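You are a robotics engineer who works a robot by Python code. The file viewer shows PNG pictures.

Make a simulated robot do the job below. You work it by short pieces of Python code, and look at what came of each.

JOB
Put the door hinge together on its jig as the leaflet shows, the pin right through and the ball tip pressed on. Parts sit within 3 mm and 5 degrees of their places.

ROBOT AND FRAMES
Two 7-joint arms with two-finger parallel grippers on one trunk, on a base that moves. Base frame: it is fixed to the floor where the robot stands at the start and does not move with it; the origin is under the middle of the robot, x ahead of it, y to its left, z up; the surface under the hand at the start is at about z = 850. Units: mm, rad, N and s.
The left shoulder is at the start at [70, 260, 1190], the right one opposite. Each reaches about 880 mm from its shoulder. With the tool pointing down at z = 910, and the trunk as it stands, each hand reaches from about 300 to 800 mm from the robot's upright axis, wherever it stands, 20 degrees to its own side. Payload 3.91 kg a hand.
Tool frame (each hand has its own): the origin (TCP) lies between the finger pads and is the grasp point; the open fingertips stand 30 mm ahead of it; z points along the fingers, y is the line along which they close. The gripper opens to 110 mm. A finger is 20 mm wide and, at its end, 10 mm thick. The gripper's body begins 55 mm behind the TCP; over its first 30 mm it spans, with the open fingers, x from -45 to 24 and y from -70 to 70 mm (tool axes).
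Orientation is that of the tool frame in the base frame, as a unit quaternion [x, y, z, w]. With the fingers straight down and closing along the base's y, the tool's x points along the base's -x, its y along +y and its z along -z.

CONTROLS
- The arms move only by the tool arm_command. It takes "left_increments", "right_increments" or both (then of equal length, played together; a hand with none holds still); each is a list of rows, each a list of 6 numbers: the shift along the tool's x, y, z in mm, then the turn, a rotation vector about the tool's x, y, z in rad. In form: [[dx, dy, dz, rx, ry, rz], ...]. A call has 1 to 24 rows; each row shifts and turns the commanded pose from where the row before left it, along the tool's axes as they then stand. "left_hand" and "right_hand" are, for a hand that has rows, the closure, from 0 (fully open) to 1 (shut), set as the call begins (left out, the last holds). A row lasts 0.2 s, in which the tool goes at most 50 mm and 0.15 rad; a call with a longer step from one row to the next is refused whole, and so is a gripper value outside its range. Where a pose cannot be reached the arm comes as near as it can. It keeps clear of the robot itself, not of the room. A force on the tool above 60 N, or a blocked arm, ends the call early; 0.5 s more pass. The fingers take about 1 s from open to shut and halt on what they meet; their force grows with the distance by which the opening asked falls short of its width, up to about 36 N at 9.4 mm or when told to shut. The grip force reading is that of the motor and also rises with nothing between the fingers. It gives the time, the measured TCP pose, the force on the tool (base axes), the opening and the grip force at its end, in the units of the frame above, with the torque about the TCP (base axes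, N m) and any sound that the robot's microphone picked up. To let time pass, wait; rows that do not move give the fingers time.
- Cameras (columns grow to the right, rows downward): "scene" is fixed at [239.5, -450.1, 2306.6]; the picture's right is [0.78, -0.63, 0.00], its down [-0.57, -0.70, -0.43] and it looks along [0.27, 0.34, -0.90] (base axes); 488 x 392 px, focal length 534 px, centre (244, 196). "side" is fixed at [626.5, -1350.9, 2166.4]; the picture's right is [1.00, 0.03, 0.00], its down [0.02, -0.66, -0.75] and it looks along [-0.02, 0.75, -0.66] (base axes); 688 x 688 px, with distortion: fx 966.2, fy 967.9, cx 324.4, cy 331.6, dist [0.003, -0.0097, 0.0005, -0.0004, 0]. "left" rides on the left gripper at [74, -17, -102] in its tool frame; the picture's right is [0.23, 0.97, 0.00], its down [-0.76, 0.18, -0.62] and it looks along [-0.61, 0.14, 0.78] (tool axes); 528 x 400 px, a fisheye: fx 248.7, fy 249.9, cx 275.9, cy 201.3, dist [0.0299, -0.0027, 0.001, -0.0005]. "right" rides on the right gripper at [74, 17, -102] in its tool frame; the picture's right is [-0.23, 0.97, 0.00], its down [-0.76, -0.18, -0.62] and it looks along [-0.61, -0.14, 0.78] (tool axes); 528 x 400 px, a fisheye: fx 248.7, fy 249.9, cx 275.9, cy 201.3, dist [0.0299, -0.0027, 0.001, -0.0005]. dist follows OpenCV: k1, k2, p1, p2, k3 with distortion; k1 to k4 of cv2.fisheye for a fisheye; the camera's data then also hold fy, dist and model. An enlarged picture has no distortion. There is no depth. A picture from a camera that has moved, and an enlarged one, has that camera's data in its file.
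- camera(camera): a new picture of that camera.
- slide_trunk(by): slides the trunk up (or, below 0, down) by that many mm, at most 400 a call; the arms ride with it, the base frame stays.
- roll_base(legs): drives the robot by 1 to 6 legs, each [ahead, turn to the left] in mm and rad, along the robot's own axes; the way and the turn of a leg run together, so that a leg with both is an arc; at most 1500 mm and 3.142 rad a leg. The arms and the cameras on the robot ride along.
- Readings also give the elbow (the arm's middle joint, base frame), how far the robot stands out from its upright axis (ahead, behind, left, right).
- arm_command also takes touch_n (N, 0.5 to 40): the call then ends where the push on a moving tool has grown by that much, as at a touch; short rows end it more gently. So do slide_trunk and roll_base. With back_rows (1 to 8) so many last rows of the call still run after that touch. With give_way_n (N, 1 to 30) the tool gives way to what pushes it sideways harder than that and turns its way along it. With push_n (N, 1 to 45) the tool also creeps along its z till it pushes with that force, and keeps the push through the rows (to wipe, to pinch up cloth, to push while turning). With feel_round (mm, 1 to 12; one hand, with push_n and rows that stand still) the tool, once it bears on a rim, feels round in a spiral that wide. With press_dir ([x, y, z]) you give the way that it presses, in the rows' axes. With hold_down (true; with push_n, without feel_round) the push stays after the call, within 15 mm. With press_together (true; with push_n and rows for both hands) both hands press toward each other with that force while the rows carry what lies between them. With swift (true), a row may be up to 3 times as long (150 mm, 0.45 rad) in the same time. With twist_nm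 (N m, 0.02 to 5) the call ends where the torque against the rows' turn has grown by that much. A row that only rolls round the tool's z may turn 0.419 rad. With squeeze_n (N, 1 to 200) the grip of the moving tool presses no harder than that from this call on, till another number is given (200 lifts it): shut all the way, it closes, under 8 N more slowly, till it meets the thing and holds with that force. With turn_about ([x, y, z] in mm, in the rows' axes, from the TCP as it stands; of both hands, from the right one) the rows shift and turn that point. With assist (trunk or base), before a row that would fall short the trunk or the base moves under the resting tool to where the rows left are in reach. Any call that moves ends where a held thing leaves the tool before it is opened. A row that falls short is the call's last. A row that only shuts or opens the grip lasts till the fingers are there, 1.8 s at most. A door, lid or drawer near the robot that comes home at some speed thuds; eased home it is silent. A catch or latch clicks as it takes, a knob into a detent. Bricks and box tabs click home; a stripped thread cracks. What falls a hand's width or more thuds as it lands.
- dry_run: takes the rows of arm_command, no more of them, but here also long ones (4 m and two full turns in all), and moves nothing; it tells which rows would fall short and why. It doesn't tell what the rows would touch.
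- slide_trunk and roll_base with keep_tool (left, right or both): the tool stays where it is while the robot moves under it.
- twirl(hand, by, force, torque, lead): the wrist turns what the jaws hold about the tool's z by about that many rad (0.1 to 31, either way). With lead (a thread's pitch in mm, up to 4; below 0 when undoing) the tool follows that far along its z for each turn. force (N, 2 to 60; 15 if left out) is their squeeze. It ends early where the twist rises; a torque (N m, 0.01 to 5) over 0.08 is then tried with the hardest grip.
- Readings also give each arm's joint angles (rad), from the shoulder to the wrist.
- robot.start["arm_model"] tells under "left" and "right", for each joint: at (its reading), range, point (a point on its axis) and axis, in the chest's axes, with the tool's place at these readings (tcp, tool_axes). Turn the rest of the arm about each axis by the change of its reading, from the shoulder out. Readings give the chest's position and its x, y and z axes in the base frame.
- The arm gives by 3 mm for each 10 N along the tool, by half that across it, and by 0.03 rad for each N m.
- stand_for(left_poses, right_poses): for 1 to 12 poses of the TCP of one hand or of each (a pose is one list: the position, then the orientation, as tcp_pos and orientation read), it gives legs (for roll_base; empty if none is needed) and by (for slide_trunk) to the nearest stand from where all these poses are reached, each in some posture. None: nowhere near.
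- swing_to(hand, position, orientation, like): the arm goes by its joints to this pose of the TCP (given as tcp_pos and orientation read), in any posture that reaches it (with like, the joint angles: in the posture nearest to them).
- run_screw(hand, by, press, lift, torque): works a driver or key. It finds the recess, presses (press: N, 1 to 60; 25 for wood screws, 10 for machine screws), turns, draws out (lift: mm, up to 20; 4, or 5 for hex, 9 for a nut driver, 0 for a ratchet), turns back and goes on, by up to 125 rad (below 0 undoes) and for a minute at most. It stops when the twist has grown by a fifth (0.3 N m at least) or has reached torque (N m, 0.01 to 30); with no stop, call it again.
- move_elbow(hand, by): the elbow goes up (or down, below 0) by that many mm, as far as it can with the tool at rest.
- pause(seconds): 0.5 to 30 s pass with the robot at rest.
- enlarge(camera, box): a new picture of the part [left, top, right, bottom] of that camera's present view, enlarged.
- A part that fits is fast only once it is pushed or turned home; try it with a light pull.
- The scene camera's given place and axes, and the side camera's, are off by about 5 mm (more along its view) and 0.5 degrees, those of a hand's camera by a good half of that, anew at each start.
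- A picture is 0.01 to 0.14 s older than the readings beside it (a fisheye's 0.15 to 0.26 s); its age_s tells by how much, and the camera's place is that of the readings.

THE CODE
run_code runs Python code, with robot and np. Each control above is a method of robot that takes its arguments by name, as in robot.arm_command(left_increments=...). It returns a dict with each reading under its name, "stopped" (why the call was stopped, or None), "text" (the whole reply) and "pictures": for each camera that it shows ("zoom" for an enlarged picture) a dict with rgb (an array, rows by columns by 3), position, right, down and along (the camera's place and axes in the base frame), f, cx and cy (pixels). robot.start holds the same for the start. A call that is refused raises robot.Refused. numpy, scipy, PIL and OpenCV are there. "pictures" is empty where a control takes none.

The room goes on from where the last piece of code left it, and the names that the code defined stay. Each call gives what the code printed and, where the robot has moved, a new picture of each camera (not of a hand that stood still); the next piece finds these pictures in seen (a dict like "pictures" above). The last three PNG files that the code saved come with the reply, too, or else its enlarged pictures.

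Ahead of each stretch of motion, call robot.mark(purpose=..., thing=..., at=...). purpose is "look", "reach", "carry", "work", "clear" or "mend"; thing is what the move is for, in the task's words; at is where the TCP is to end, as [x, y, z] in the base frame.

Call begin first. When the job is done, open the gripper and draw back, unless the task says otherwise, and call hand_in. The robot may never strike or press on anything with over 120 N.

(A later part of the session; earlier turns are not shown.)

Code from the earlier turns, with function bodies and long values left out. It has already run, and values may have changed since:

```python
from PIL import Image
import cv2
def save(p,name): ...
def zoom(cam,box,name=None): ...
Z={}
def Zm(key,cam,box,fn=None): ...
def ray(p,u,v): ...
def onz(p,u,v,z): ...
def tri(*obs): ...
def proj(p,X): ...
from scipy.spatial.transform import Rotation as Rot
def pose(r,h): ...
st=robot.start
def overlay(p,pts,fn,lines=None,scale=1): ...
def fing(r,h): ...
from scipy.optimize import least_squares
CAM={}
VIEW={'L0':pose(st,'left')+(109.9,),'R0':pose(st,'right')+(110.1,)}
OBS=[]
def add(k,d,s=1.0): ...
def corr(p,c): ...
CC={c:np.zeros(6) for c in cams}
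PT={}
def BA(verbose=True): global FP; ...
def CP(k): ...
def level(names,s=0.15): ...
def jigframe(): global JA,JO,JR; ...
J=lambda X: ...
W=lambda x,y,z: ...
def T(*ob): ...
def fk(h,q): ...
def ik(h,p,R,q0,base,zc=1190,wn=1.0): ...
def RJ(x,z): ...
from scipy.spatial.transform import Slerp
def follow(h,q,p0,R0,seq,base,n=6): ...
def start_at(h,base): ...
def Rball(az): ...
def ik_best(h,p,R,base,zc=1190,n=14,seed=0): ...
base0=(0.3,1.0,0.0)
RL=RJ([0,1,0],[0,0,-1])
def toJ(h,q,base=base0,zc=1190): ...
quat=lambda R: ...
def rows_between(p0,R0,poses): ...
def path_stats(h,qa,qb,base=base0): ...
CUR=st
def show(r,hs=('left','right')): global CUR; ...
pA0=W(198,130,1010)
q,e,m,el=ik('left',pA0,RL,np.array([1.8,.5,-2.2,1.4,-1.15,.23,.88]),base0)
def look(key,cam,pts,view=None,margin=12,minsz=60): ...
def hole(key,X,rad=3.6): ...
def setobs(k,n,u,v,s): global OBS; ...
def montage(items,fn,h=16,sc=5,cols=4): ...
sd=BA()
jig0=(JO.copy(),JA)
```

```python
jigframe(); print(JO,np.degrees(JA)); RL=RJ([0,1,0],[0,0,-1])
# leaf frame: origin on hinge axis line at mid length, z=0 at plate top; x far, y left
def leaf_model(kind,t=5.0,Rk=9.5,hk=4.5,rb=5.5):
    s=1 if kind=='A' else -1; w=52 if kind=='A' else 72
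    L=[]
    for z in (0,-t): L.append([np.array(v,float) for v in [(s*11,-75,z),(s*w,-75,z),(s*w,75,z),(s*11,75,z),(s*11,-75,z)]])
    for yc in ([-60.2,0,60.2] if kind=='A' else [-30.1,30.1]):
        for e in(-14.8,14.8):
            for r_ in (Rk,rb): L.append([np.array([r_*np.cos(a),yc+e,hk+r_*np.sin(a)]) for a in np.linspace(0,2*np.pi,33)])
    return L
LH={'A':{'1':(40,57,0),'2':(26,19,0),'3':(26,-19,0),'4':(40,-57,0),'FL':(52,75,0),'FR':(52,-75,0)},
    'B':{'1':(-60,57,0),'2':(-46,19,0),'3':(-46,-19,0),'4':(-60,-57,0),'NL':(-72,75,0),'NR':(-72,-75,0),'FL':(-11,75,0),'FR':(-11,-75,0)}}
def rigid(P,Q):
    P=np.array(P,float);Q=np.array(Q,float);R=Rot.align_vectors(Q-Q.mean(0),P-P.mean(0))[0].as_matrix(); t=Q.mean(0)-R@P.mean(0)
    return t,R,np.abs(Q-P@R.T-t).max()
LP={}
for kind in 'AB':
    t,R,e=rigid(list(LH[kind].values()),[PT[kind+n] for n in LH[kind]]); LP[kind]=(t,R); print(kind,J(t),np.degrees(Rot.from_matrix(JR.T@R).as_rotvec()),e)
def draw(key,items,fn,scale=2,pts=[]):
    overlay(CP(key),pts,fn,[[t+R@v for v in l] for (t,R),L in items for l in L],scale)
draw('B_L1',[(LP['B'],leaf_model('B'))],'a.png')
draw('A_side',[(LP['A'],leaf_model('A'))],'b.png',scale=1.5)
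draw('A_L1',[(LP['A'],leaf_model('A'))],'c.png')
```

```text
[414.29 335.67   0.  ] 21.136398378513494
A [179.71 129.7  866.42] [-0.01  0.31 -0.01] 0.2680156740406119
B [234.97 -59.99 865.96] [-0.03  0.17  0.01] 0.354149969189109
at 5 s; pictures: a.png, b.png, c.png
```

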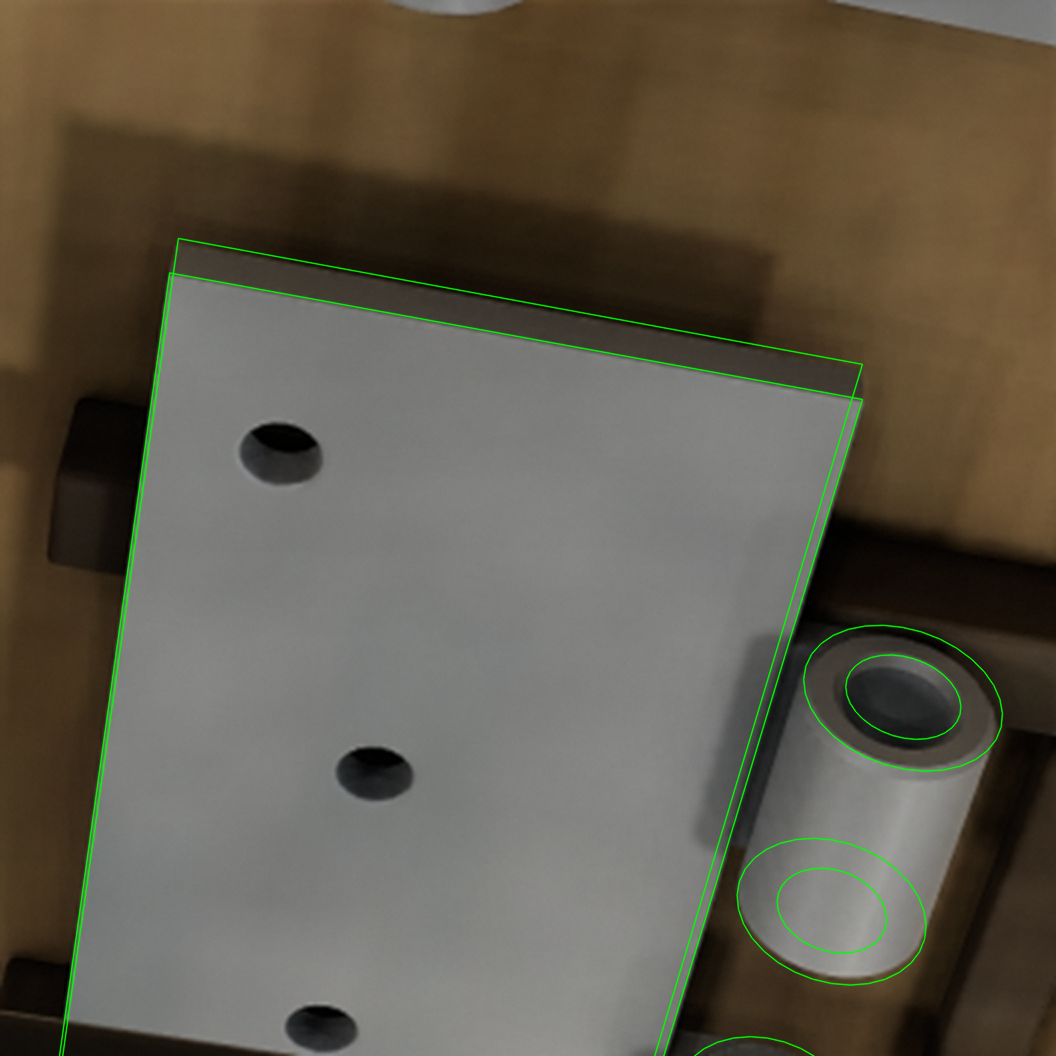

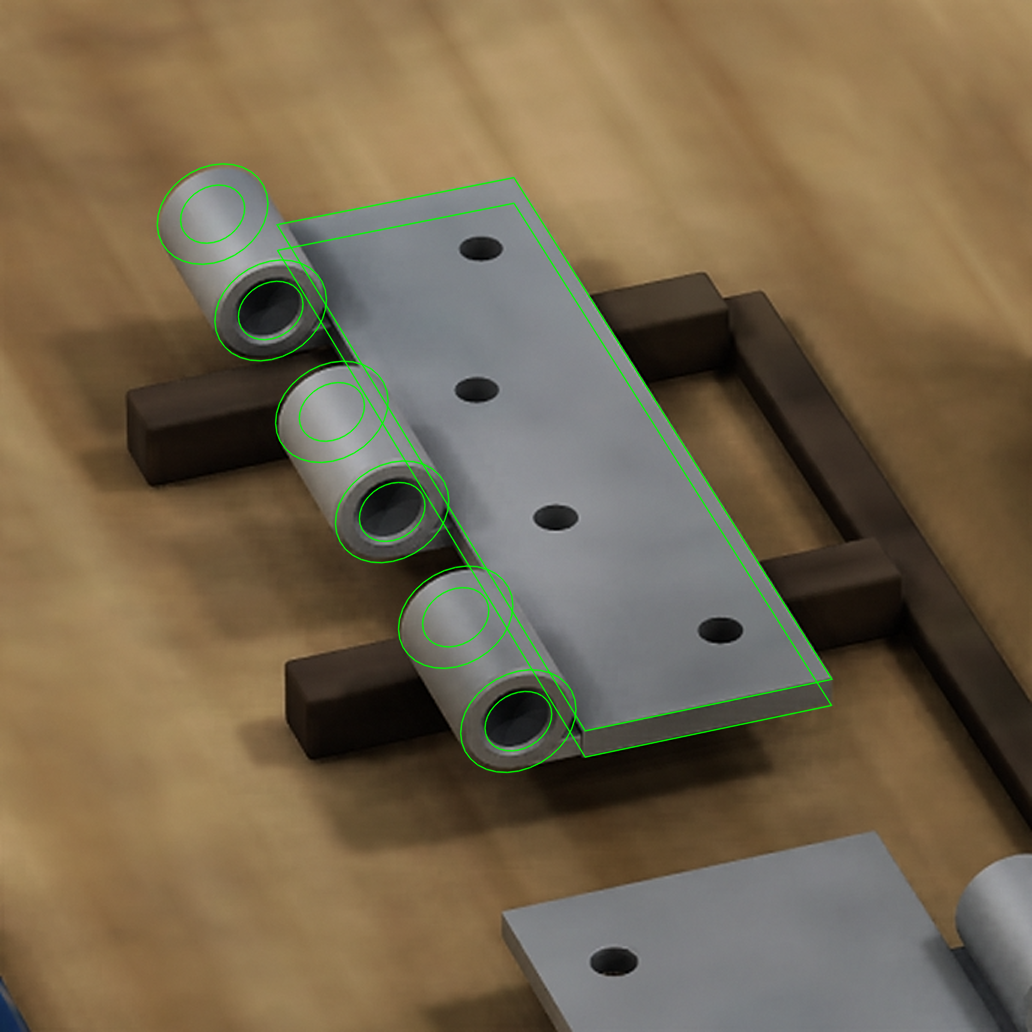

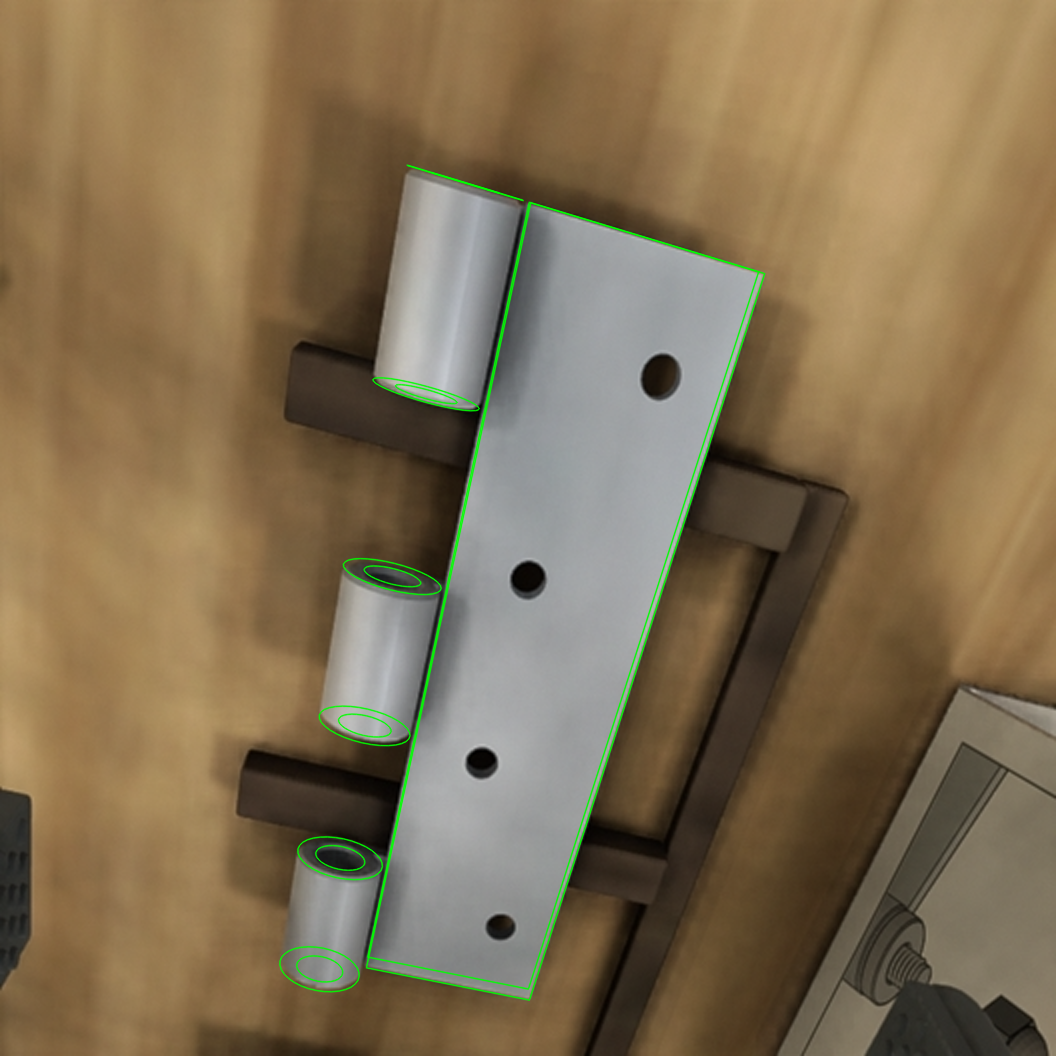

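```python
from scipy.interpolate import CubicSpline, PchipInterpolator
def plan(p0,R0,wps,vmax=40,wmax=0.13,nmin=3,n=None,ease=True):
    P=[np.array(p0,float)]+[np.array(w[0],float) for w in wps]; Rs=[R0]+[w[1] for w in wps]
    seg=[max(np.linalg.norm(P[i+1]-P[i])/vmax,Rot.from_matrix(Rs[i].T@Rs[i+1]).magnitude()/wmax,1e-3) for i in range(len(wps))]
    s=np.r_[0,np.cumsum(seg)]; f=PchipInterpolator(s,np.array([JR.T@p for p in P])) if len(P)>2 else (lambda x:JR.T@(P[0]+(P[1]-P[0])*x/s[-1]))
    sl=Slerp(s,Rot.from_matrix(Rs))
    N=n or max(nmin,int(np.ceil(s[-1]))+(2 if ease else 0))
    while True:
        v=np.ones(N)
        if ease and N>=3: 
            v[0]=.4; v[-1]=.25
            if N>=5: v[1]=.85; v[-2]=.6
        u=np.minimum(np.cumsum(v)/v.sum()*s[-1],s[-1])
        poses=[(JR@f(x),sl(x).as_matrix()) for x in u]; rows=np.array(rows_between(p0,R0,poses))
        if np.linalg.norm(rows[:,:3],axis=1).max()<49 and np.linalg.norm(rows[:,3:],axis=1).max()<.148: return rows.tolist(),poses
        N+=1
clos=lambda o:float(np.clip(1-o/110,0,1))
def go(h,wps,opening=None,pk={},**kw):
    rows,_=plan(*pose(CUR,h),wps,**pk); a={h+'_increments':rows}
    if opening is not None: a[h+'_hand']=clos(opening)
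    r=robot.arm_command(**a,**kw); show(r,(h,)); return r
def mark(p,t,at): robot.mark(purpose=p,thing=t,at=[round(float(x),1) for x in at])
mark('reach','three-knuckle hinge leaf',W(201.1,129.8,891))
r=go('left',[(W(201.1,129.8,895),RL)],opening=80,pk=dict(vmax=28))
```

```text
t 7.3 stopped None
left J [201.28 129.03 896.3 ] x [-0.  1.  0.] z [-0.  0. -1.] F(J) [0.55 0.32 0.7 ] Tq(J) [0.01 0.03 0.01] open 79.9 0.0 q [ 1.82  0.87 -2.24  1.24 -1.18  0.3   0.75]
left joints allow a turn about the tool's z of: [3.84, -2.269] chest [-0.7, 1.6, 1191.7]
at 7 s; pictures: scene, left, side
```

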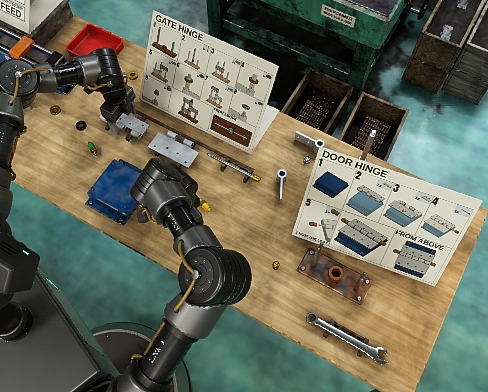

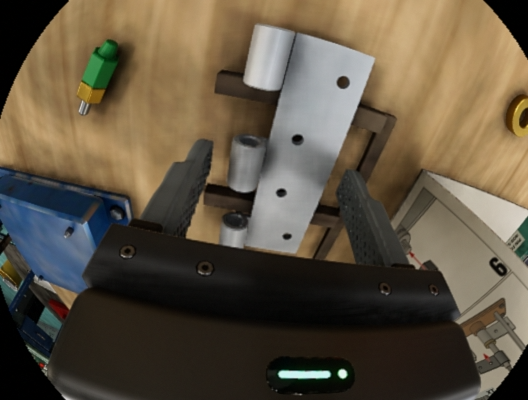

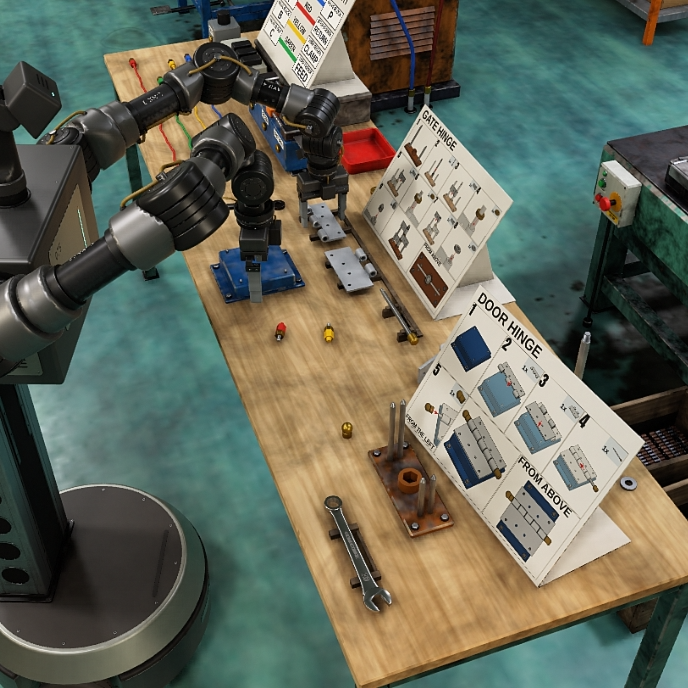

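```python
print(look('A_L2','left',[PT[n] for n in ['A1','A4','AFL','AFR']]+[W(170,205,875),W(170,55,875)],'L2'))
for n in ['A1','A2','A3','A4']:
    h_=hole('A_L2',PT[n]); print(n,h_); setobs('A_L2',n,*h_[0],0.5)
Zm('fL3','left',[160,125,240,205]); Zm('fL4','left',[305,155,385,235]); CAM['fL3']=CAM['fL4']=('left','L2')
overlay(CP('fL3'),[],'a.png',fing(CUR,'left')); overlay(CP('fL4'),[],'b.png',fing(CUR,'left'))
Zm('A_side2','side',[290,185,360,255]); CAM['A_side2']=('side',None)
overlay(CP('A_side2'),[],'c.png',fing(CUR,'left'))
```

```text
[169, 10, 425, 267]
A1 (array([320.35, 216.59]), np.float64(3.471732726718046), array([-1.4 , -1.72]))
A2 (array([243.07, 317.72]), np.float64(3.4722113641451737), array([-1.24, -1.58]))
A3 (array([218.08, 398.07]), np.float64(3.39218442867184), array([-1.25, -1.48]))
A4 (array([226.75, 462.76]), np.float64(3.3785836741225563), array([-1.19, -1.66]))
at 7 s; pictures: a.png, b.png, c.png
```

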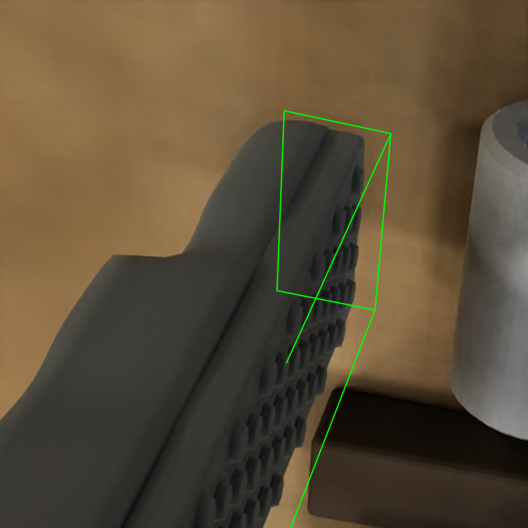

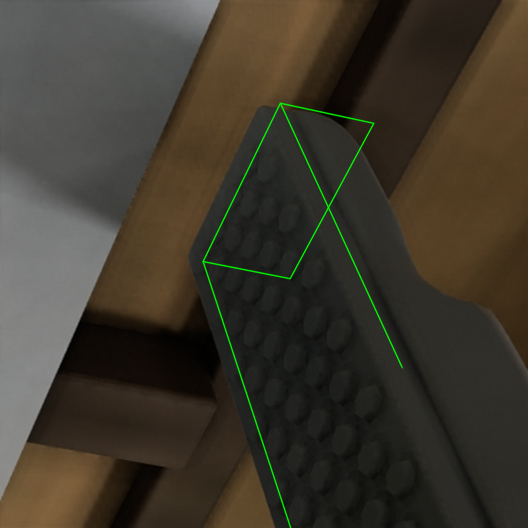

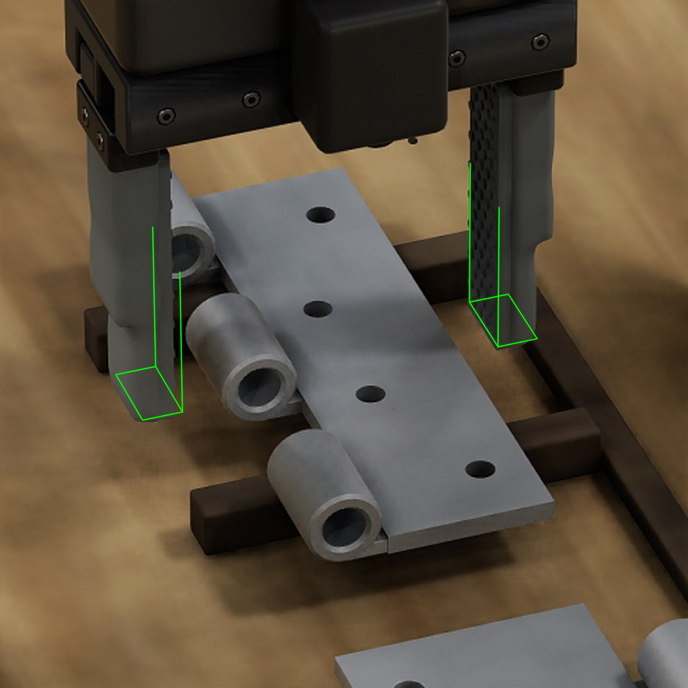

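```python
Zm('A_side3','side',[296,200,351,240]); CAM['A_side3']=('side',None)
p=CP('A_side3'); im=p['rgb']; p['rgb']=np.clip(255*(im/255.)**.7,0,255); overlay(p,[],'a.png',[],scale=1.5)
t,R=pose(CUR,'left'); print([(sx,sy,proj(p,t+R@np.array([sx*10,sy*40,30]))*1.5) for sx in(-1,1) for sy in (-1,1)])
Zm('A_scene3','scene',[100,100,150,145]); CAM['A_scene3']=('scene',None)
overlay(CP('A_scene3'),[],'b.png',fing(CUR,'left'),scale=2)
Zm('fL5','left',[110,120,210,220]); save(Z['fL5'],'c.png')
```

```text
[(-1, -1, array([234.42, 645.09])), (-1, 1, array([838.34, 520.37])), (1, -1, array([183.16, 558.26])), (1, 1, array([783.77, 435.06]))]
at 7 s; pictures: a.png, b.png, c.png
```

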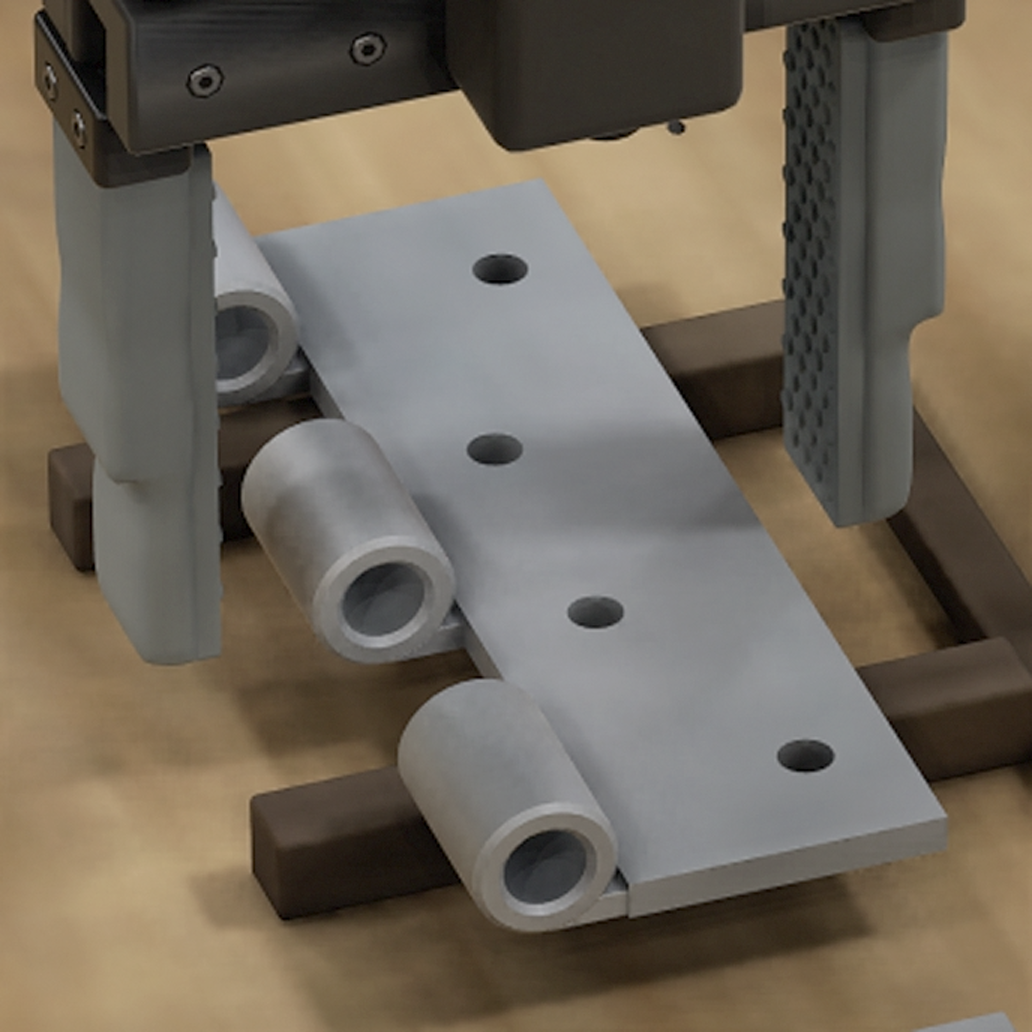

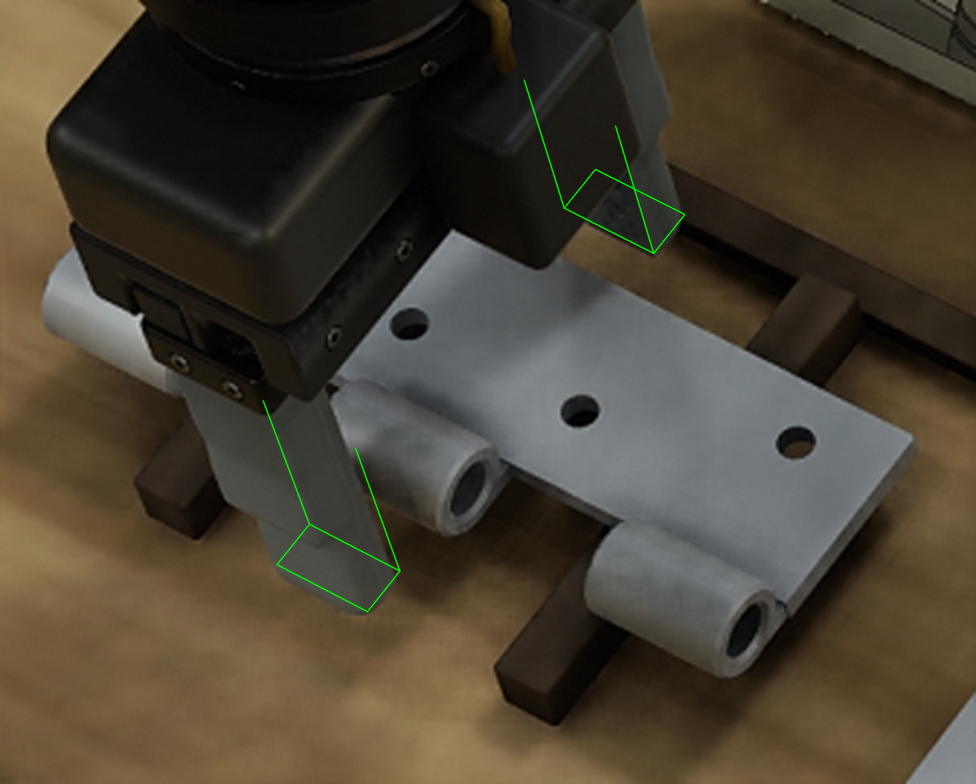

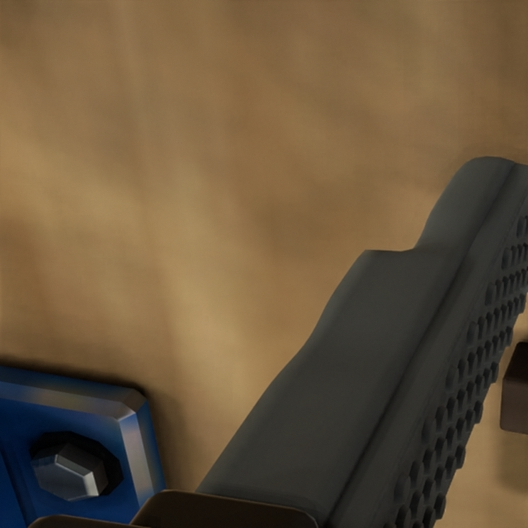

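```python
def BAq(): 
    import io,contextlib
    return BA()
for k in ['A_side3','A_scene3']:
    for n in ['A2','A3','A4']:
        h_=hole(k,PT[n]); print(k,n,h_); setobs(k,n,*h_[0],0.6)
add('A_side3',dict(tipF=(839/1.5,528/1.5),tipN=(220/1.5,655/1.5)),1.5); add('A_scene3',dict(tipF=(654/2,253/2),tipN=(396/2,576/2)),1.5); add('fL4',dict(tipF=(189,257)),3)
sd=BA()
t,R=pose(CUR,'left')
for n in ['tipF','tipN']: print(n,J(PT[n]),'tool',R.T@(PT[n]-t))
for n in ['A1','A2','A3','A4','AFL','AFR','pNL','pFL','pNR','pFR']: print(n,J(PT[n]),sd[n])
```

```text
A_side3 A2 (array([329.42, 299.2 ]), np.float64(3.5429023853321), array([0.28, 0.09]))
A_side3 A3 (array([396.64, 407.74]), np.float64(3.5249763305664032), array([0.37, 0.12]))
A_side3 A4 (array([536.61, 503.61]), np.float64(3.5334045053668657), array([0.66, 0.14]))
A_scene3 A2 (array([204.18, 161.67]), np.float64(3.5076401177751007), array([-0.11, -0.25]))
A_scene3 A3 (array([289.49, 205.22]), np.float64(3.493274569445004), array([ 0.03, -0.19]))
A_scene3 A4 (array([397.51, 220.98]), np.float64(3.546502620199413), array([ 0.23, -0.32]))
cost 34.839835434153706 n 335 FP [ 9.58 29.88  1.29]
scene [-3.36 -0.47  9.85] [ 0.11  0.43 -0.11] sd [2.96 2.67 2.61] [0.1  0.11 0.09]
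side [ 2.24 -0.29 -3.31] [-0.14 -0.34  0.44] sd [2.57 1.96 3.13] [0.05 0.07 0.1 ]
left [-3.06 -2.94  2.17] [ 0.27 -0.04 -0.12] sd [0.33 0.57 1.18] [0.1  0.08 0.08]
right [-0.67  3.4   1.44] [-0.06 -0.13 -0.2 ] sd [0.37 0.59 1.13] [0.13 0.1  0.08]
L0 [ 0.03 -0.19 -0.04] [ 0.79  0.08 -0.32]
L1 [-0.01 -0.02  0.01] [-0.14 -0.16  0.75]
L2 [ 0.18  0.17 -0.05] [-0.41  0.48 -0.17]
R0 [-0.02 -0.02  0.01] [ 0.   -0.05 -0.41]
  big ('fL1', 'F--', 428, 254, 3) [-0.07  2.55]
tipF [240.59 118.65 865.38] tool [-10.48  39.42  30.75]
tipN [159.16 119.36 865.25] tool [ -9.7  -42.01  31.19]
A1 [219.42 186.94 866.05] [0.46 0.5  1.17]
A2 [205.46 148.99 866.06] [0.43 0.47 1.15]
A3 [205.5  111.06 865.99] [0.42 0.44 1.15]
A4 [219.53  73.13 865.95] [0.41 0.44 1.15]
AFL [231.48 204.76 865.8 ] [0.5  0.57 1.19]
AFR [231.43  54.99 865.94] [0.44 0.5  1.17]
pNL [-50.43  57.34 897.85] [0.52 0.5  1.1 ]
pFL [ 49.65  57.23 897.8 ] [0.5  0.48 1.1 ]
pNR [-50.26 -57.13 897.8 ] [0.53 0.48 1.1 ]
pFR [ 49.59 -57.01 897.76] [0.49 0.46 1.1 ]
at 7 s; pictures: none, as the robot has not moved
```

```python
r=go('left',[(W(201.6,129.9,891.6),RL)],pk=dict(n=2))
def grip(h,opening,rows=1,**kw):
    r=robot.arm_command(**{h+'_increments':[[0]*6]*rows,h+'_hand':clos(opening)},**kw); show(r,(h,)); return r
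if abs(J(pose(r,'left')[0])[2]-891.6)<0.8: r=grip('left',0)
```

```text
t 8.0 stopped None
left J [201.09 129.64 890.3 ] x [-0.    1.    0.01] z [ 0.    0.01 -1.  ] F(J) [ 0.71 -0.38 -0.4 ] Tq(J) [ 0.04 -0.01 -0.02] open 79.9 0.0 q [ 1.81  0.87 -2.23  1.25 -1.16  0.29  0.76]
left joints allow a turn about the tool's z of: [3.84, -2.269] chest [-0.7, 1.6, 1191.7]
at 8 s; pictures: scene, left, side
```

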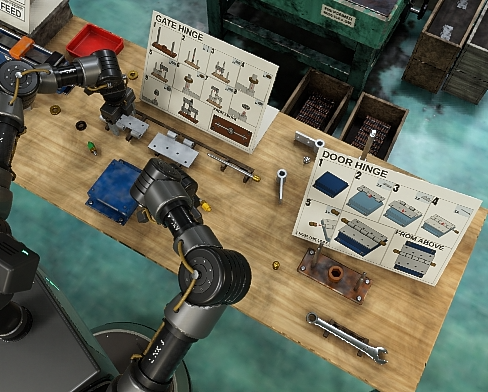

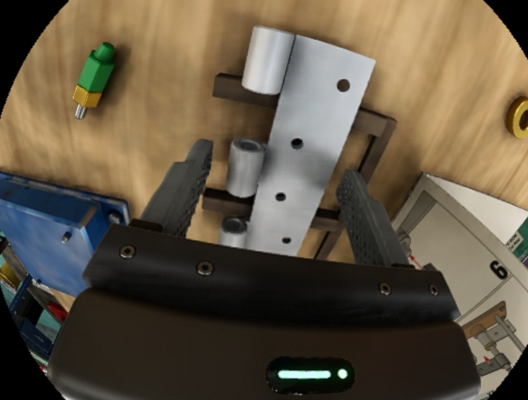

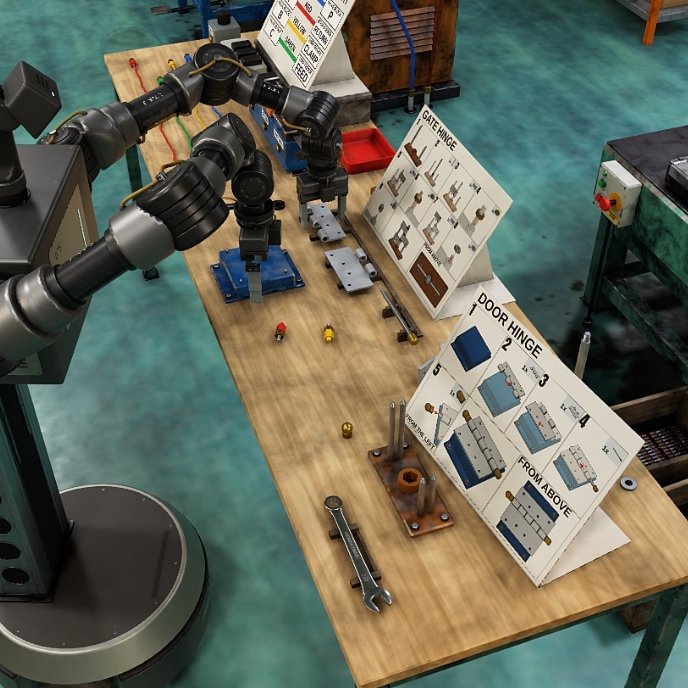

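```python
rr=robot.camera(camera='left'); print(rr.keys()); print(rr['text'])
def mount(h):
    p=st['pictures'][h]; t,R=pose(st,h); Rc=np.array([p['right'],p['down'],p['along']],float).T
    return R.T@(np.array(p['position'])-t),R.T@Rc
MO={h:mount(h) for h in('left','right')}; print(MO)
def tcp_from_pic(p,h):
    Rc=np.array([p['right'],p['down'],p['along']],float).T; R=Rot.from_matrix(Rc@MO[h][1].T).as_matrix()
    return np.array(p['position'])-R@MO[h][0],R
for k in ['A_L1','A_L2','fL3']: t,R=tcp_from_pic(Z[k],'left'); print(k,J(t),1000*Rot.from_matrix(RL.T@R).as_rotvec())
t,R=tcp_from_pic(rr['pictures']['left'],'left'); print('now',J(t),1000*Rot.from_matrix(RL.T@R).as_rotvec())
t,R=pose(CUR,'left'); print('CUR',J(t),1000*Rot.from_matrix(RL.T@R).as_rotvec())
```

```text
dict_keys(['stopped', 'text', 'taken', 'pictures'])
taken
{'left': (array([  74.9,  -16. , -104.8]), array([[ 0.23, -0.76, -0.61],
       [ 0.97,  0.18,  0.14],
       [-0.  , -0.62,  0.78]])), 'right': (array([  73.83,   16.75, -102.2 ]), array([[-0.23, -0.76, -0.61],
       [ 0.97, -0.17, -0.14],
       [ 0.  , -0.62,  0.78]]))}
A_L1 [ 198.74  128.87 1007.44] [-0.01 -7.12 -2.89]
A_L2 [199.51 127.35 893.38] [ 6.49  1.6  -1.81]
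fL3 [199.51 127.35 893.38] [ 6.49  1.6  -1.81]
now [199.17 127.85 889.35] [-0.58  4.83 -0.81]
CUR [201.09 129.64 890.3 ] [-2.69  6.7  -2.58]
at 8 s; pictures: none, as the robot has not moved
```

```python
print(look('A_L3','left',[PT[n] for n in ['A1','A4','AFL','AFR']]+[W(170,205,875),W(170,55,875)],'L3'))
for n in ['A1','A2','A3','A4']:
    h_=hole('A_L3',PT[n]); print(n,h_)
for k in ['A_L1','A_L2','A_L3']:
    ob={n:hole(k,PT[n])[0] for n in ['A1','A2','A3','A4']}
    p=corr(Z[k],CC['left'])
    s=least_squares(lambda d:np.concatenate([proj(p,PT[n]+JR@d)-ob[n] for n in ob]),np.zeros(3)); print(k,s.x,s.fun)
Zm('A_side4','side',[296,200,351,240]); CAM['A_side4']=('side',None)
a_=Z['A_side3']['rgb'].astype(np.float32).mean(2); b_=Z['A_side4']['rgb'].astype(np.float32).mean(2)
def shift(a_,b_,box):
    x0,y0,x1,y1=box; m=cv2.matchTemplate(b_,a_[y0:y1,x0:x1],cv2.TM_CCOEFF_NORMED); j,i=np.unravel_index(m.argmax(),m.shape)
    f=lambda l,c,r:.5*(l-r)/(l-2*c+r)
    return i+f(*m[j,i-1:i+2])-x0,j+f(*m[j-1:j+2,i])-y0,m.max()
print(shift(a_,b_,(110,15,280,70)),'px per mm down',proj(CP('A_side4'),W(200,110,900))-proj(CP('A_side4'),W(200,110,901)))
print(CUR['text'])
```

```text
[168, 11, 427, 271]
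A1 (array([317.89, 218.47]), np.float64(3.452016385869664), array([-3.1 ,  0.63]))
A2 (array([240.91, 318.67]), np.float64(3.440070040439305), array([-2.11, -0.53]))
A3 (array([216.08, 398.15]), np.float64(3.377578914051597), array([-1.92, -1.12]))
A4 (array([224.84, 461.96]), np.float64(3.3514695144013915), array([-1.96, -1.52]))
A_L1 [-0.09  0.01 -0.  ] [ 0.02  0.06 -0.03 -0.09  0.01 -0.03  0.01  0.06]
A_L2 [-0.25  0.08 -0.25] [-0.27 -0.07 -0.06 -0.07  0.17 -0.04  0.31  0.25]
A_L3 [-0.6  -0.53 -1.26] [-0.35 -0.16 -0.1   0.02  0.22  0.06  0.43  0.17]
(np.float64(-3.303563356399536), np.float64(24.896916583180428), np.float32(0.9464571)) px per mm down [0.05 4.5 ]
t: 8.0
left_tcp_pos: [555.1, 529.1, 890.3]
left_orientation: [0.564, 0.825, 0.003, -0.002]
left_ft_force: [0.8, -0.1, -0.4]
left_torque: [0.04, 0.0, -0.02]
left_opening: 79.9
left_grasp_force: 0.0
left_joint angles: [1.812, 0.874, -2.232, 1.25, -1.164, 0.286, 0.756]
left_elbow: [329.0, 536.0, 1233.8]
right_tcp_pos: [455.7, 36.0, 1105.8]
right_orientation: [0.001, 1.0, 0.0, 0.0]
right_ft_force: [-0.9, 0.1, 0.7]
right_torque: [-0.02, -0.02, 0.03]
right_opening: 110.1
right_grasp_force: 0.1
right_joint angles: [2.161, -0.08, -1.759, 1.602, -1.311, 0.581, -3.009]
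right_elbow: [382.9, -201.7, 1396.6]
left joints allow a turn about the tool's z of: [3.84, -2.269]
trunk travel left (down, up): [-700.0, 240.0]
robot x, y, heading: [-0.4, 2.1, -0.001]
stands out: [616.0, 284.0, 617.0, 323.0]
chest position: [-0.7, 1.6, 1191.7]
chest axes: [[1.0, 0.0, -0.0002], [0.0, 1.0, -0.0003], [0.0002, 0.0003, 1.0]]
at 8 s; pictures: 071_zoom.png, 072_zoom.png
```

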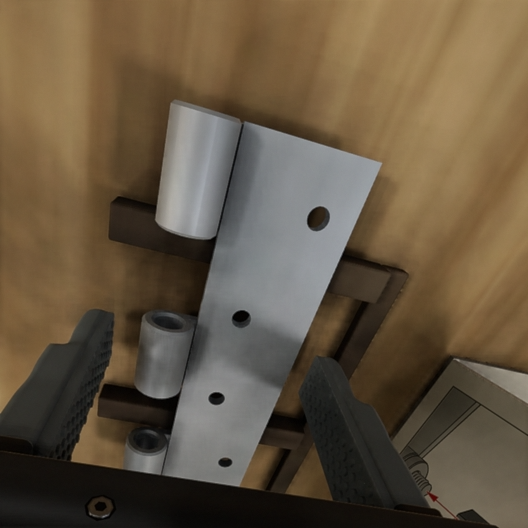

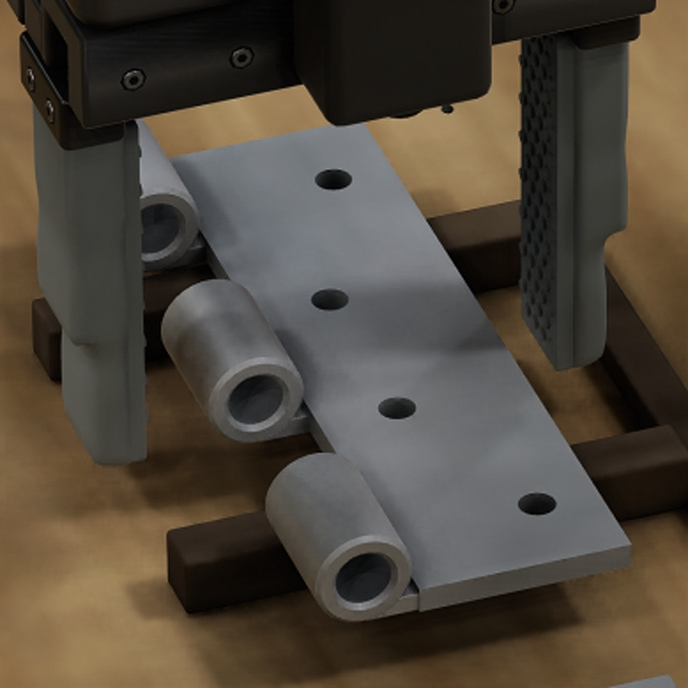

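```python
def H(t,R): M=np.eye(4); M[:3,:3]=R; M[:3,3]=t; return M
RL0=Rot.from_euler('z',jig0[1]).as_matrix()@JR.T@RL
c1=H(pA0,RL0); c2=c1@np.linalg.inv(H(*VIEW['L1'][:2]))@H(W(201.1,129.8,895),RL); c3=c2@np.linalg.inv(H(*VIEW['L2'][:2]))@H(W(201.6,129.9,891.6),RL)
MO['left']=(np.array([74,-17,-102.]),MO['left'][1]); MO['right']=(np.array([74,17,-102.]),MO['right'][1])
rv=lambda R:1000*Rot.from_matrix(RL.T@R).as_rotvec()
for c,v,k in [(c1,'L1','A_L1'),(c2,'L2','A_L2'),(c3,'L3','A_L3')]:
    t,R=tcp_from_pic(Z[k],'left')
    print(v,'cmd',J(c[:3,3]),rv(c[:3,:3]),'read',J(VIEW[v][0]),rv(VIEW[v][1]),'pic',J(t),rv(R))
# fingertips now, from the fixed cameras
Zm('A_scene4','scene',[100,100,150,145]); CAM['A_scene4']=('scene',None)
a2=Z['A_scene3']['rgb'].astype(np.float32).mean(2); b2=Z['A_scene4']['rgb'].astype(np.float32).mean(2)
for nm,bs,bc in [('tipN',(65,380,152,445),(130,255,202,312)),('tipF',(545,300,612,358),(305,85,345,130))]:
    s1=shift(a_,b_,bs); s2=shift(a2,b2,bc)
    X,e=tri((CP('A_side3'),*(proj(CP('A_side3'),PT[nm])+s1[:2])),(CP('A_scene3'),*(proj(CP('A_scene3'),PT[nm])+s2[:2])))
    print(nm,s1,s2,J(X),J(X)-J(PT[nm]),e)
```

```text
L1 cmd [ 199.59  129.54 1010.  ] [0.   0.   0.79] read [ 199.53  130.89 1009.2 ] [-0.61 -4.43 -0.93] pic [ 199.74  129.8  1010.23] [-0.01 -7.12 -2.89]
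L2 cmd [201.08 128.95 895.8 ] [0.61 4.43 1.72] read [201.28 129.03 896.3 ] [ 3.91  2.17 -0.93] pic [200.53 128.25 896.17] [ 6.49  1.6  -1.81]
L3 cmd [201.42 129.83 891.1 ] [-3.3   2.26  2.65] read [201.09 129.64 890.3 ] [-2.69  6.7  -2.58] pic [200.17 128.74 892.15] [-0.58  4.83 -0.81]
tipN (np.float64(-1.2120911180973053), np.float64(-4.376441061496735), np.float32(0.89578944)) (np.float64(-2.0052864444442093), np.float64(-0.8928983211517334), np.float32(0.894866)) [159.   119.91 865.84] [-0.16  0.55  0.59] [0.13, 0.13]
tipF (np.float64(-1.9477296359837055), np.float64(18.66601186990738), np.float32(0.8778551)) (np.float64(0.09403159469366074), np.float64(6.282989323139191), np.float32(0.86937195)) [240.63 119.71 860.45] [ 0.04  1.06 -4.92] [0.04, 0.04]
at 8 s; pictures: 073_zoom.png
```

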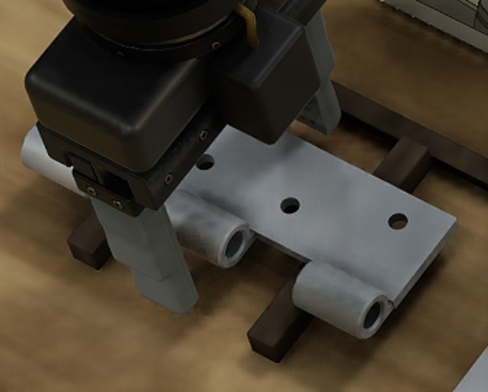

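```python
CMD={'left':c3,'right':H(*pose(st,'right'))}
def cmd(h): return CMD[h][:3,3].copy(),CMD[h][:3,:3].copy()
def go(h,wps,opening=None,pk={},tail=0,**kw):
    rows,poses=plan(*cmd(h),wps,**pk); a={h+'_increments':rows+[[0]*6]*tail}
    if opening is not None: a[h+'_hand']=clos(opening)
    r=robot.arm_command(**a,**kw); show(r,(h,))
    CMD[h]=H(*poses[-1]) if r['stopped'] is None and 'push_n' not in kw else H(*pose(r,h))
    return r
r=grip('left',0)
```

```text
t 9.1 stopped None
left J [201.38 130.39 892.  ] x [0.   1.   0.01] z [ 0.    0.01 -1.  ] F(J) [-2.   -0.19  0.3 ] Tq(J) [-0.07 -0.09 -0.01] open 61.2 35.8 q [ 1.81  0.87 -2.23  1.24 -1.17  0.29  0.75]
left joints allow a turn about the tool's z of: [3.84, -2.269] chest [-0.8, 1.3, 1191.7]
at 9 s; pictures: scene, left, side
```

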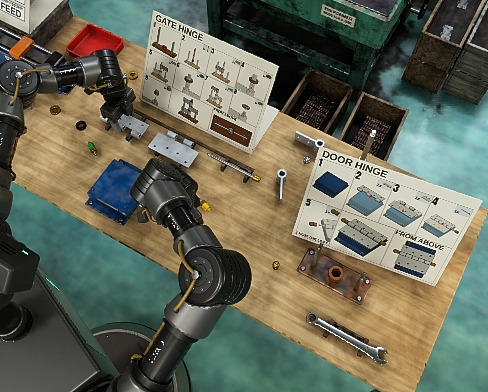

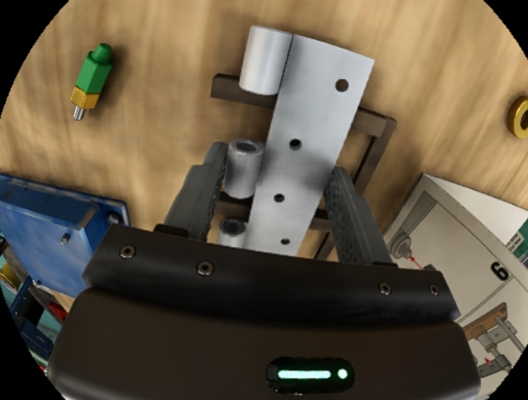

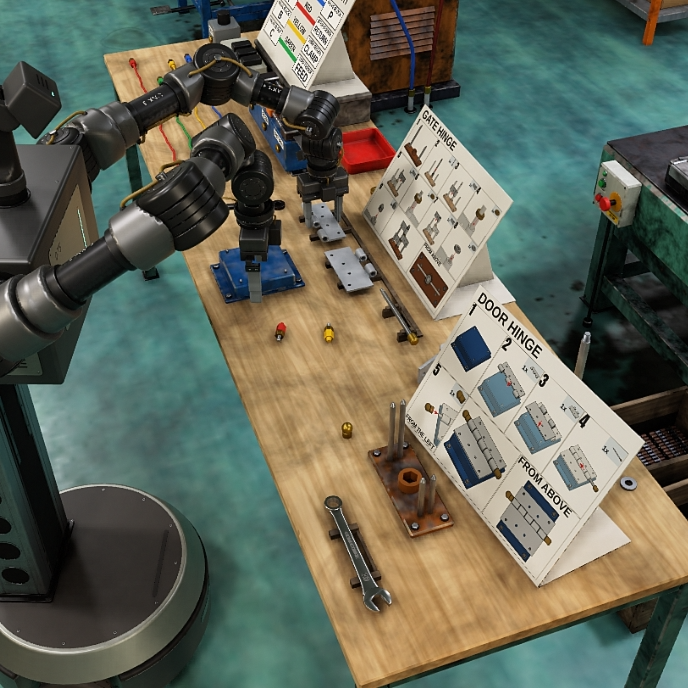

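```python
def toolcam(key,h):
    # the picture's camera put in the tool frame, with the calibrated mount
    p=dict(Z[key]); p['position']=MO[h][0]; p['right'],p['down'],p['along']=MO[h][1].T
    return corr(p,CC[h])
def hole_p(p,X,R=np.eye(3),rad=3.5):
    Z['_t']=p; CAM['_t']=('id',None); CC['id']=np.zeros(6)
    q=dict(p); q['position']=R.T@(np.array(p['position'])-X); q['right'],q['down'],q['along']=[R.T@np.array(p[k]) for k in('right','down','along')]
    Z['_t']=q; return hole('_t',np.zeros(3),rad)
def leaf_in_hand(key,kind,T0,holes='1234',extra={},sig=(2,2,2,.03,.03,.03)):
    p=toolcam(key,'left'); ob={}
    for n in holes:
        c,r_,d=hole_p(p,(T0@np.r_[LH[kind][n],1])[:3],T0[:3,:3]); ob[n]=c; print(n,c,round(r_,2),d)
    ob.update(extra)
    mk=lambda x:T0@H(x[:3],Rot.from_rotvec(x[3:]).as_matrix())
    s=least_squares(lambda x:np.r_[np.concatenate([(proj(p,(mk(x)@np.r_[LH[kind][n],1])[:3])-ob[n])/(.3 if n in '1234' else 1) for n in ob]),x/sig],np.zeros(6))
    print('delta',s.x[:3],1000*s.x[3:],'res',np.abs(s.fun).max()); return mk(s.x)
LA_rack=H(W(179.45,130.0,866.0),JR)
Zm('A_L4','left',[168,11,427,271]); CAM['A_L4']=('left',None)
TA3=leaf_in_hand('A_L3','A',np.linalg.inv(CMD['left'])@LA_rack,sig=(2,2,2,.005,.005,.01))
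TA=leaf_in_hand('A_L4','A',TA3,sig=(2,2,2,.005,.005,.01))
LA_goal=H(W(9.6,0.1,894.5),JR)
g=LA_goal@np.linalg.inv(TA); print(J(g[:3,3]),rv(g[:3,:3]))
gA=g; up=lambda d:np.array([0,0,d],float)
mark('carry','three-knuckle hinge leaf',g[:3,3])
p0,R0=cmd('left')
r=go('left',[(p0+up(22),R0),(W(165,104,947),R0),(W(55,18,950),g[:3,:3]),(g[:3,3]+up(16),g[:3,:3])],pk=dict(vmax=26))
```

```text
1 [317.94 218.42] 3.45 [ 1.77 -2.13]
2 [240.93 318.7 ] 3.45 [ 2.13 -3.41]
3 [216.06 398.15] 3.38 [ 1.57 -3.91]
4 [224.8  461.93] 3.36 [ 0.83 -4.01]
delta [ 0.73  0.58 -2.34] [ 0.73  0.62 -5.14] res 1.1706981043234201
1 [315.48 218.68] 3.52 [-2.49  0.26]
2 [238.32 319.92] 3.48 [-2.54  1.23]
3 [213.79 399.74] 3.44 [-2.28  1.58]
4 [223.02 463.71] 3.36 [-1.81  1.75]
delta [-1.03 -0.15  1.27] [-0.26 -0.01  1.39] res 0.6361739916429497
[ 31.85  -0.41 920.68] [-3.9   1.79 -1.1 ]
t 12.0 stopped None
left J [ 32.71  -0.28 936.9 ] x [0.   1.   0.01] z [ 0.    0.01 -1.  ] F(J) [-0.92 -0.72 -3.5 ] Tq(J) [ 0.01  0.02 -0.01] open 61.2 35.9 q [ 1.95  0.88 -2.09  2.11 -1.26  0.09  1.55]
left joints allow a turn about the tool's z of: [4.538, -1.396] chest [1.3, 0.5, 1188.9]
at 12 s; pictures: scene, left, side, 076_zoom.png
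```

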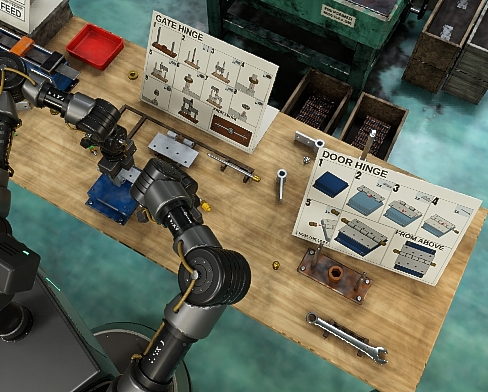

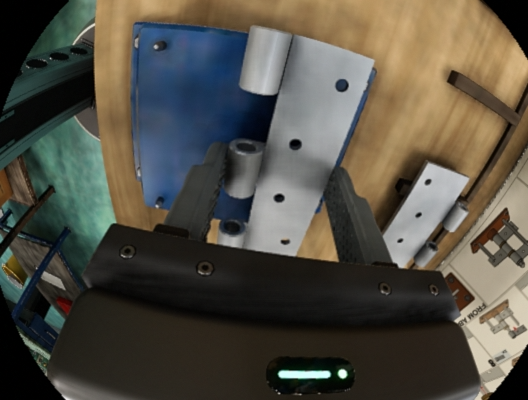

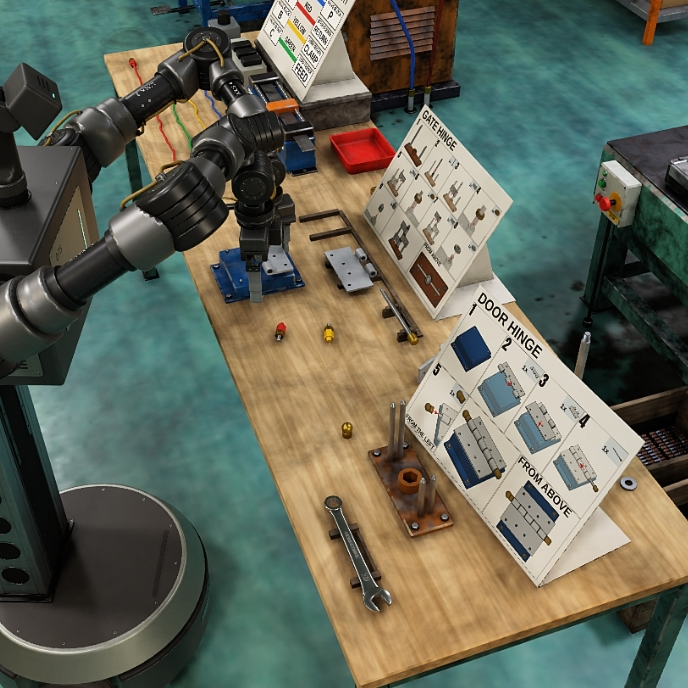

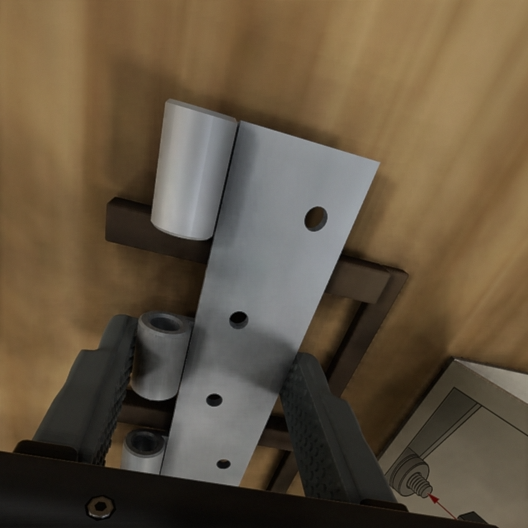

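```python
Zm('A_L5','left',[168,11,427,271]); CAM['A_L5']=('left','L5'); VIEW['L5']=cmd('left')+(61.2,)
TA5=leaf_in_hand('A_L5','A',TA,holes='123',sig=(2,2,2,.005,.005,.01))
Zm('J_L5a','left',[125,15,195,85]); Zm('J_L5b','left',[125,160,195,230]); Zm('B_L5','left',[375,150,485,260]); Zm('J_side5','side',[235,230,305,300])
for k in ['J_L5a','J_L5b','B_L5']: CAM[k]=('left','L5')
CAM['J_side5']=('side',None)
for n in ['B1','B2','B3']: print(n,hole('B_L5',PT[n]))
pc=lambda k:corr(corr(dict(Z[k],position=(CMD['left']@np.r_[MO['left'][0],1])[:3],**dict(zip(('right','down','along'),(CMD['left'][:3,:3]@MO['left'][1]).T))),CC['left']),np.zeros(6))
items=[(k,n,*proj(pc(k),PT[n])) for k,n in [('J_L5a','pNL'),('J_L5b','pNR')]]; print(items)
montage(items,'a.png',h=40,sc=4,cols=2)
Lw=CMD['left']@TA5; print('leaf',J(Lw[:3,3]))
draw('J_side5',[((Lw[:3,3],Lw[:3,:3]),leaf_model('A'))],'b.png',scale=1.5,pts=[PT['pFR']]+[(Lw@np.r_[LH['A'][n],1])[:3] for n in '34'])
Zm('H_L5','left',[310,55,375,120]); save(Z['H_L5'],'c.png')
```

```text
1 [315.36 218.71] 3.5 [-0.14 -0.01]
2 [238.3  319.98] 3.45 [0.03 0.13]
3 [213.83 399.78] 3.41 [0.02 0.03]
delta [ 0.01 -0.05  0.01] [0.09 0.13 0.89] res 0.19223566697462502
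B1 (array([209.61, 181.4 ]), np.float64(3.629933730081276), array([-1.85, -1.63]))
B2 (array([168.44, 295.25]), np.float64(3.63041032672209), array([-1.63, -1.61]))
B3 (array([ 97.25, 380.05]), np.float64(3.600890767979286), array([-1.14, -2.25]))
[('J_L5a', 'pNL', np.float64(283.0704161490544), np.float64(283.42635036440083)), ('J_L5b', 'pNR', np.float64(271.650836919021), np.float64(342.05099223568635))]
leaf [  9.61   0.05 910.51]
at 12 s; pictures: a.png, b.png, c.png
```

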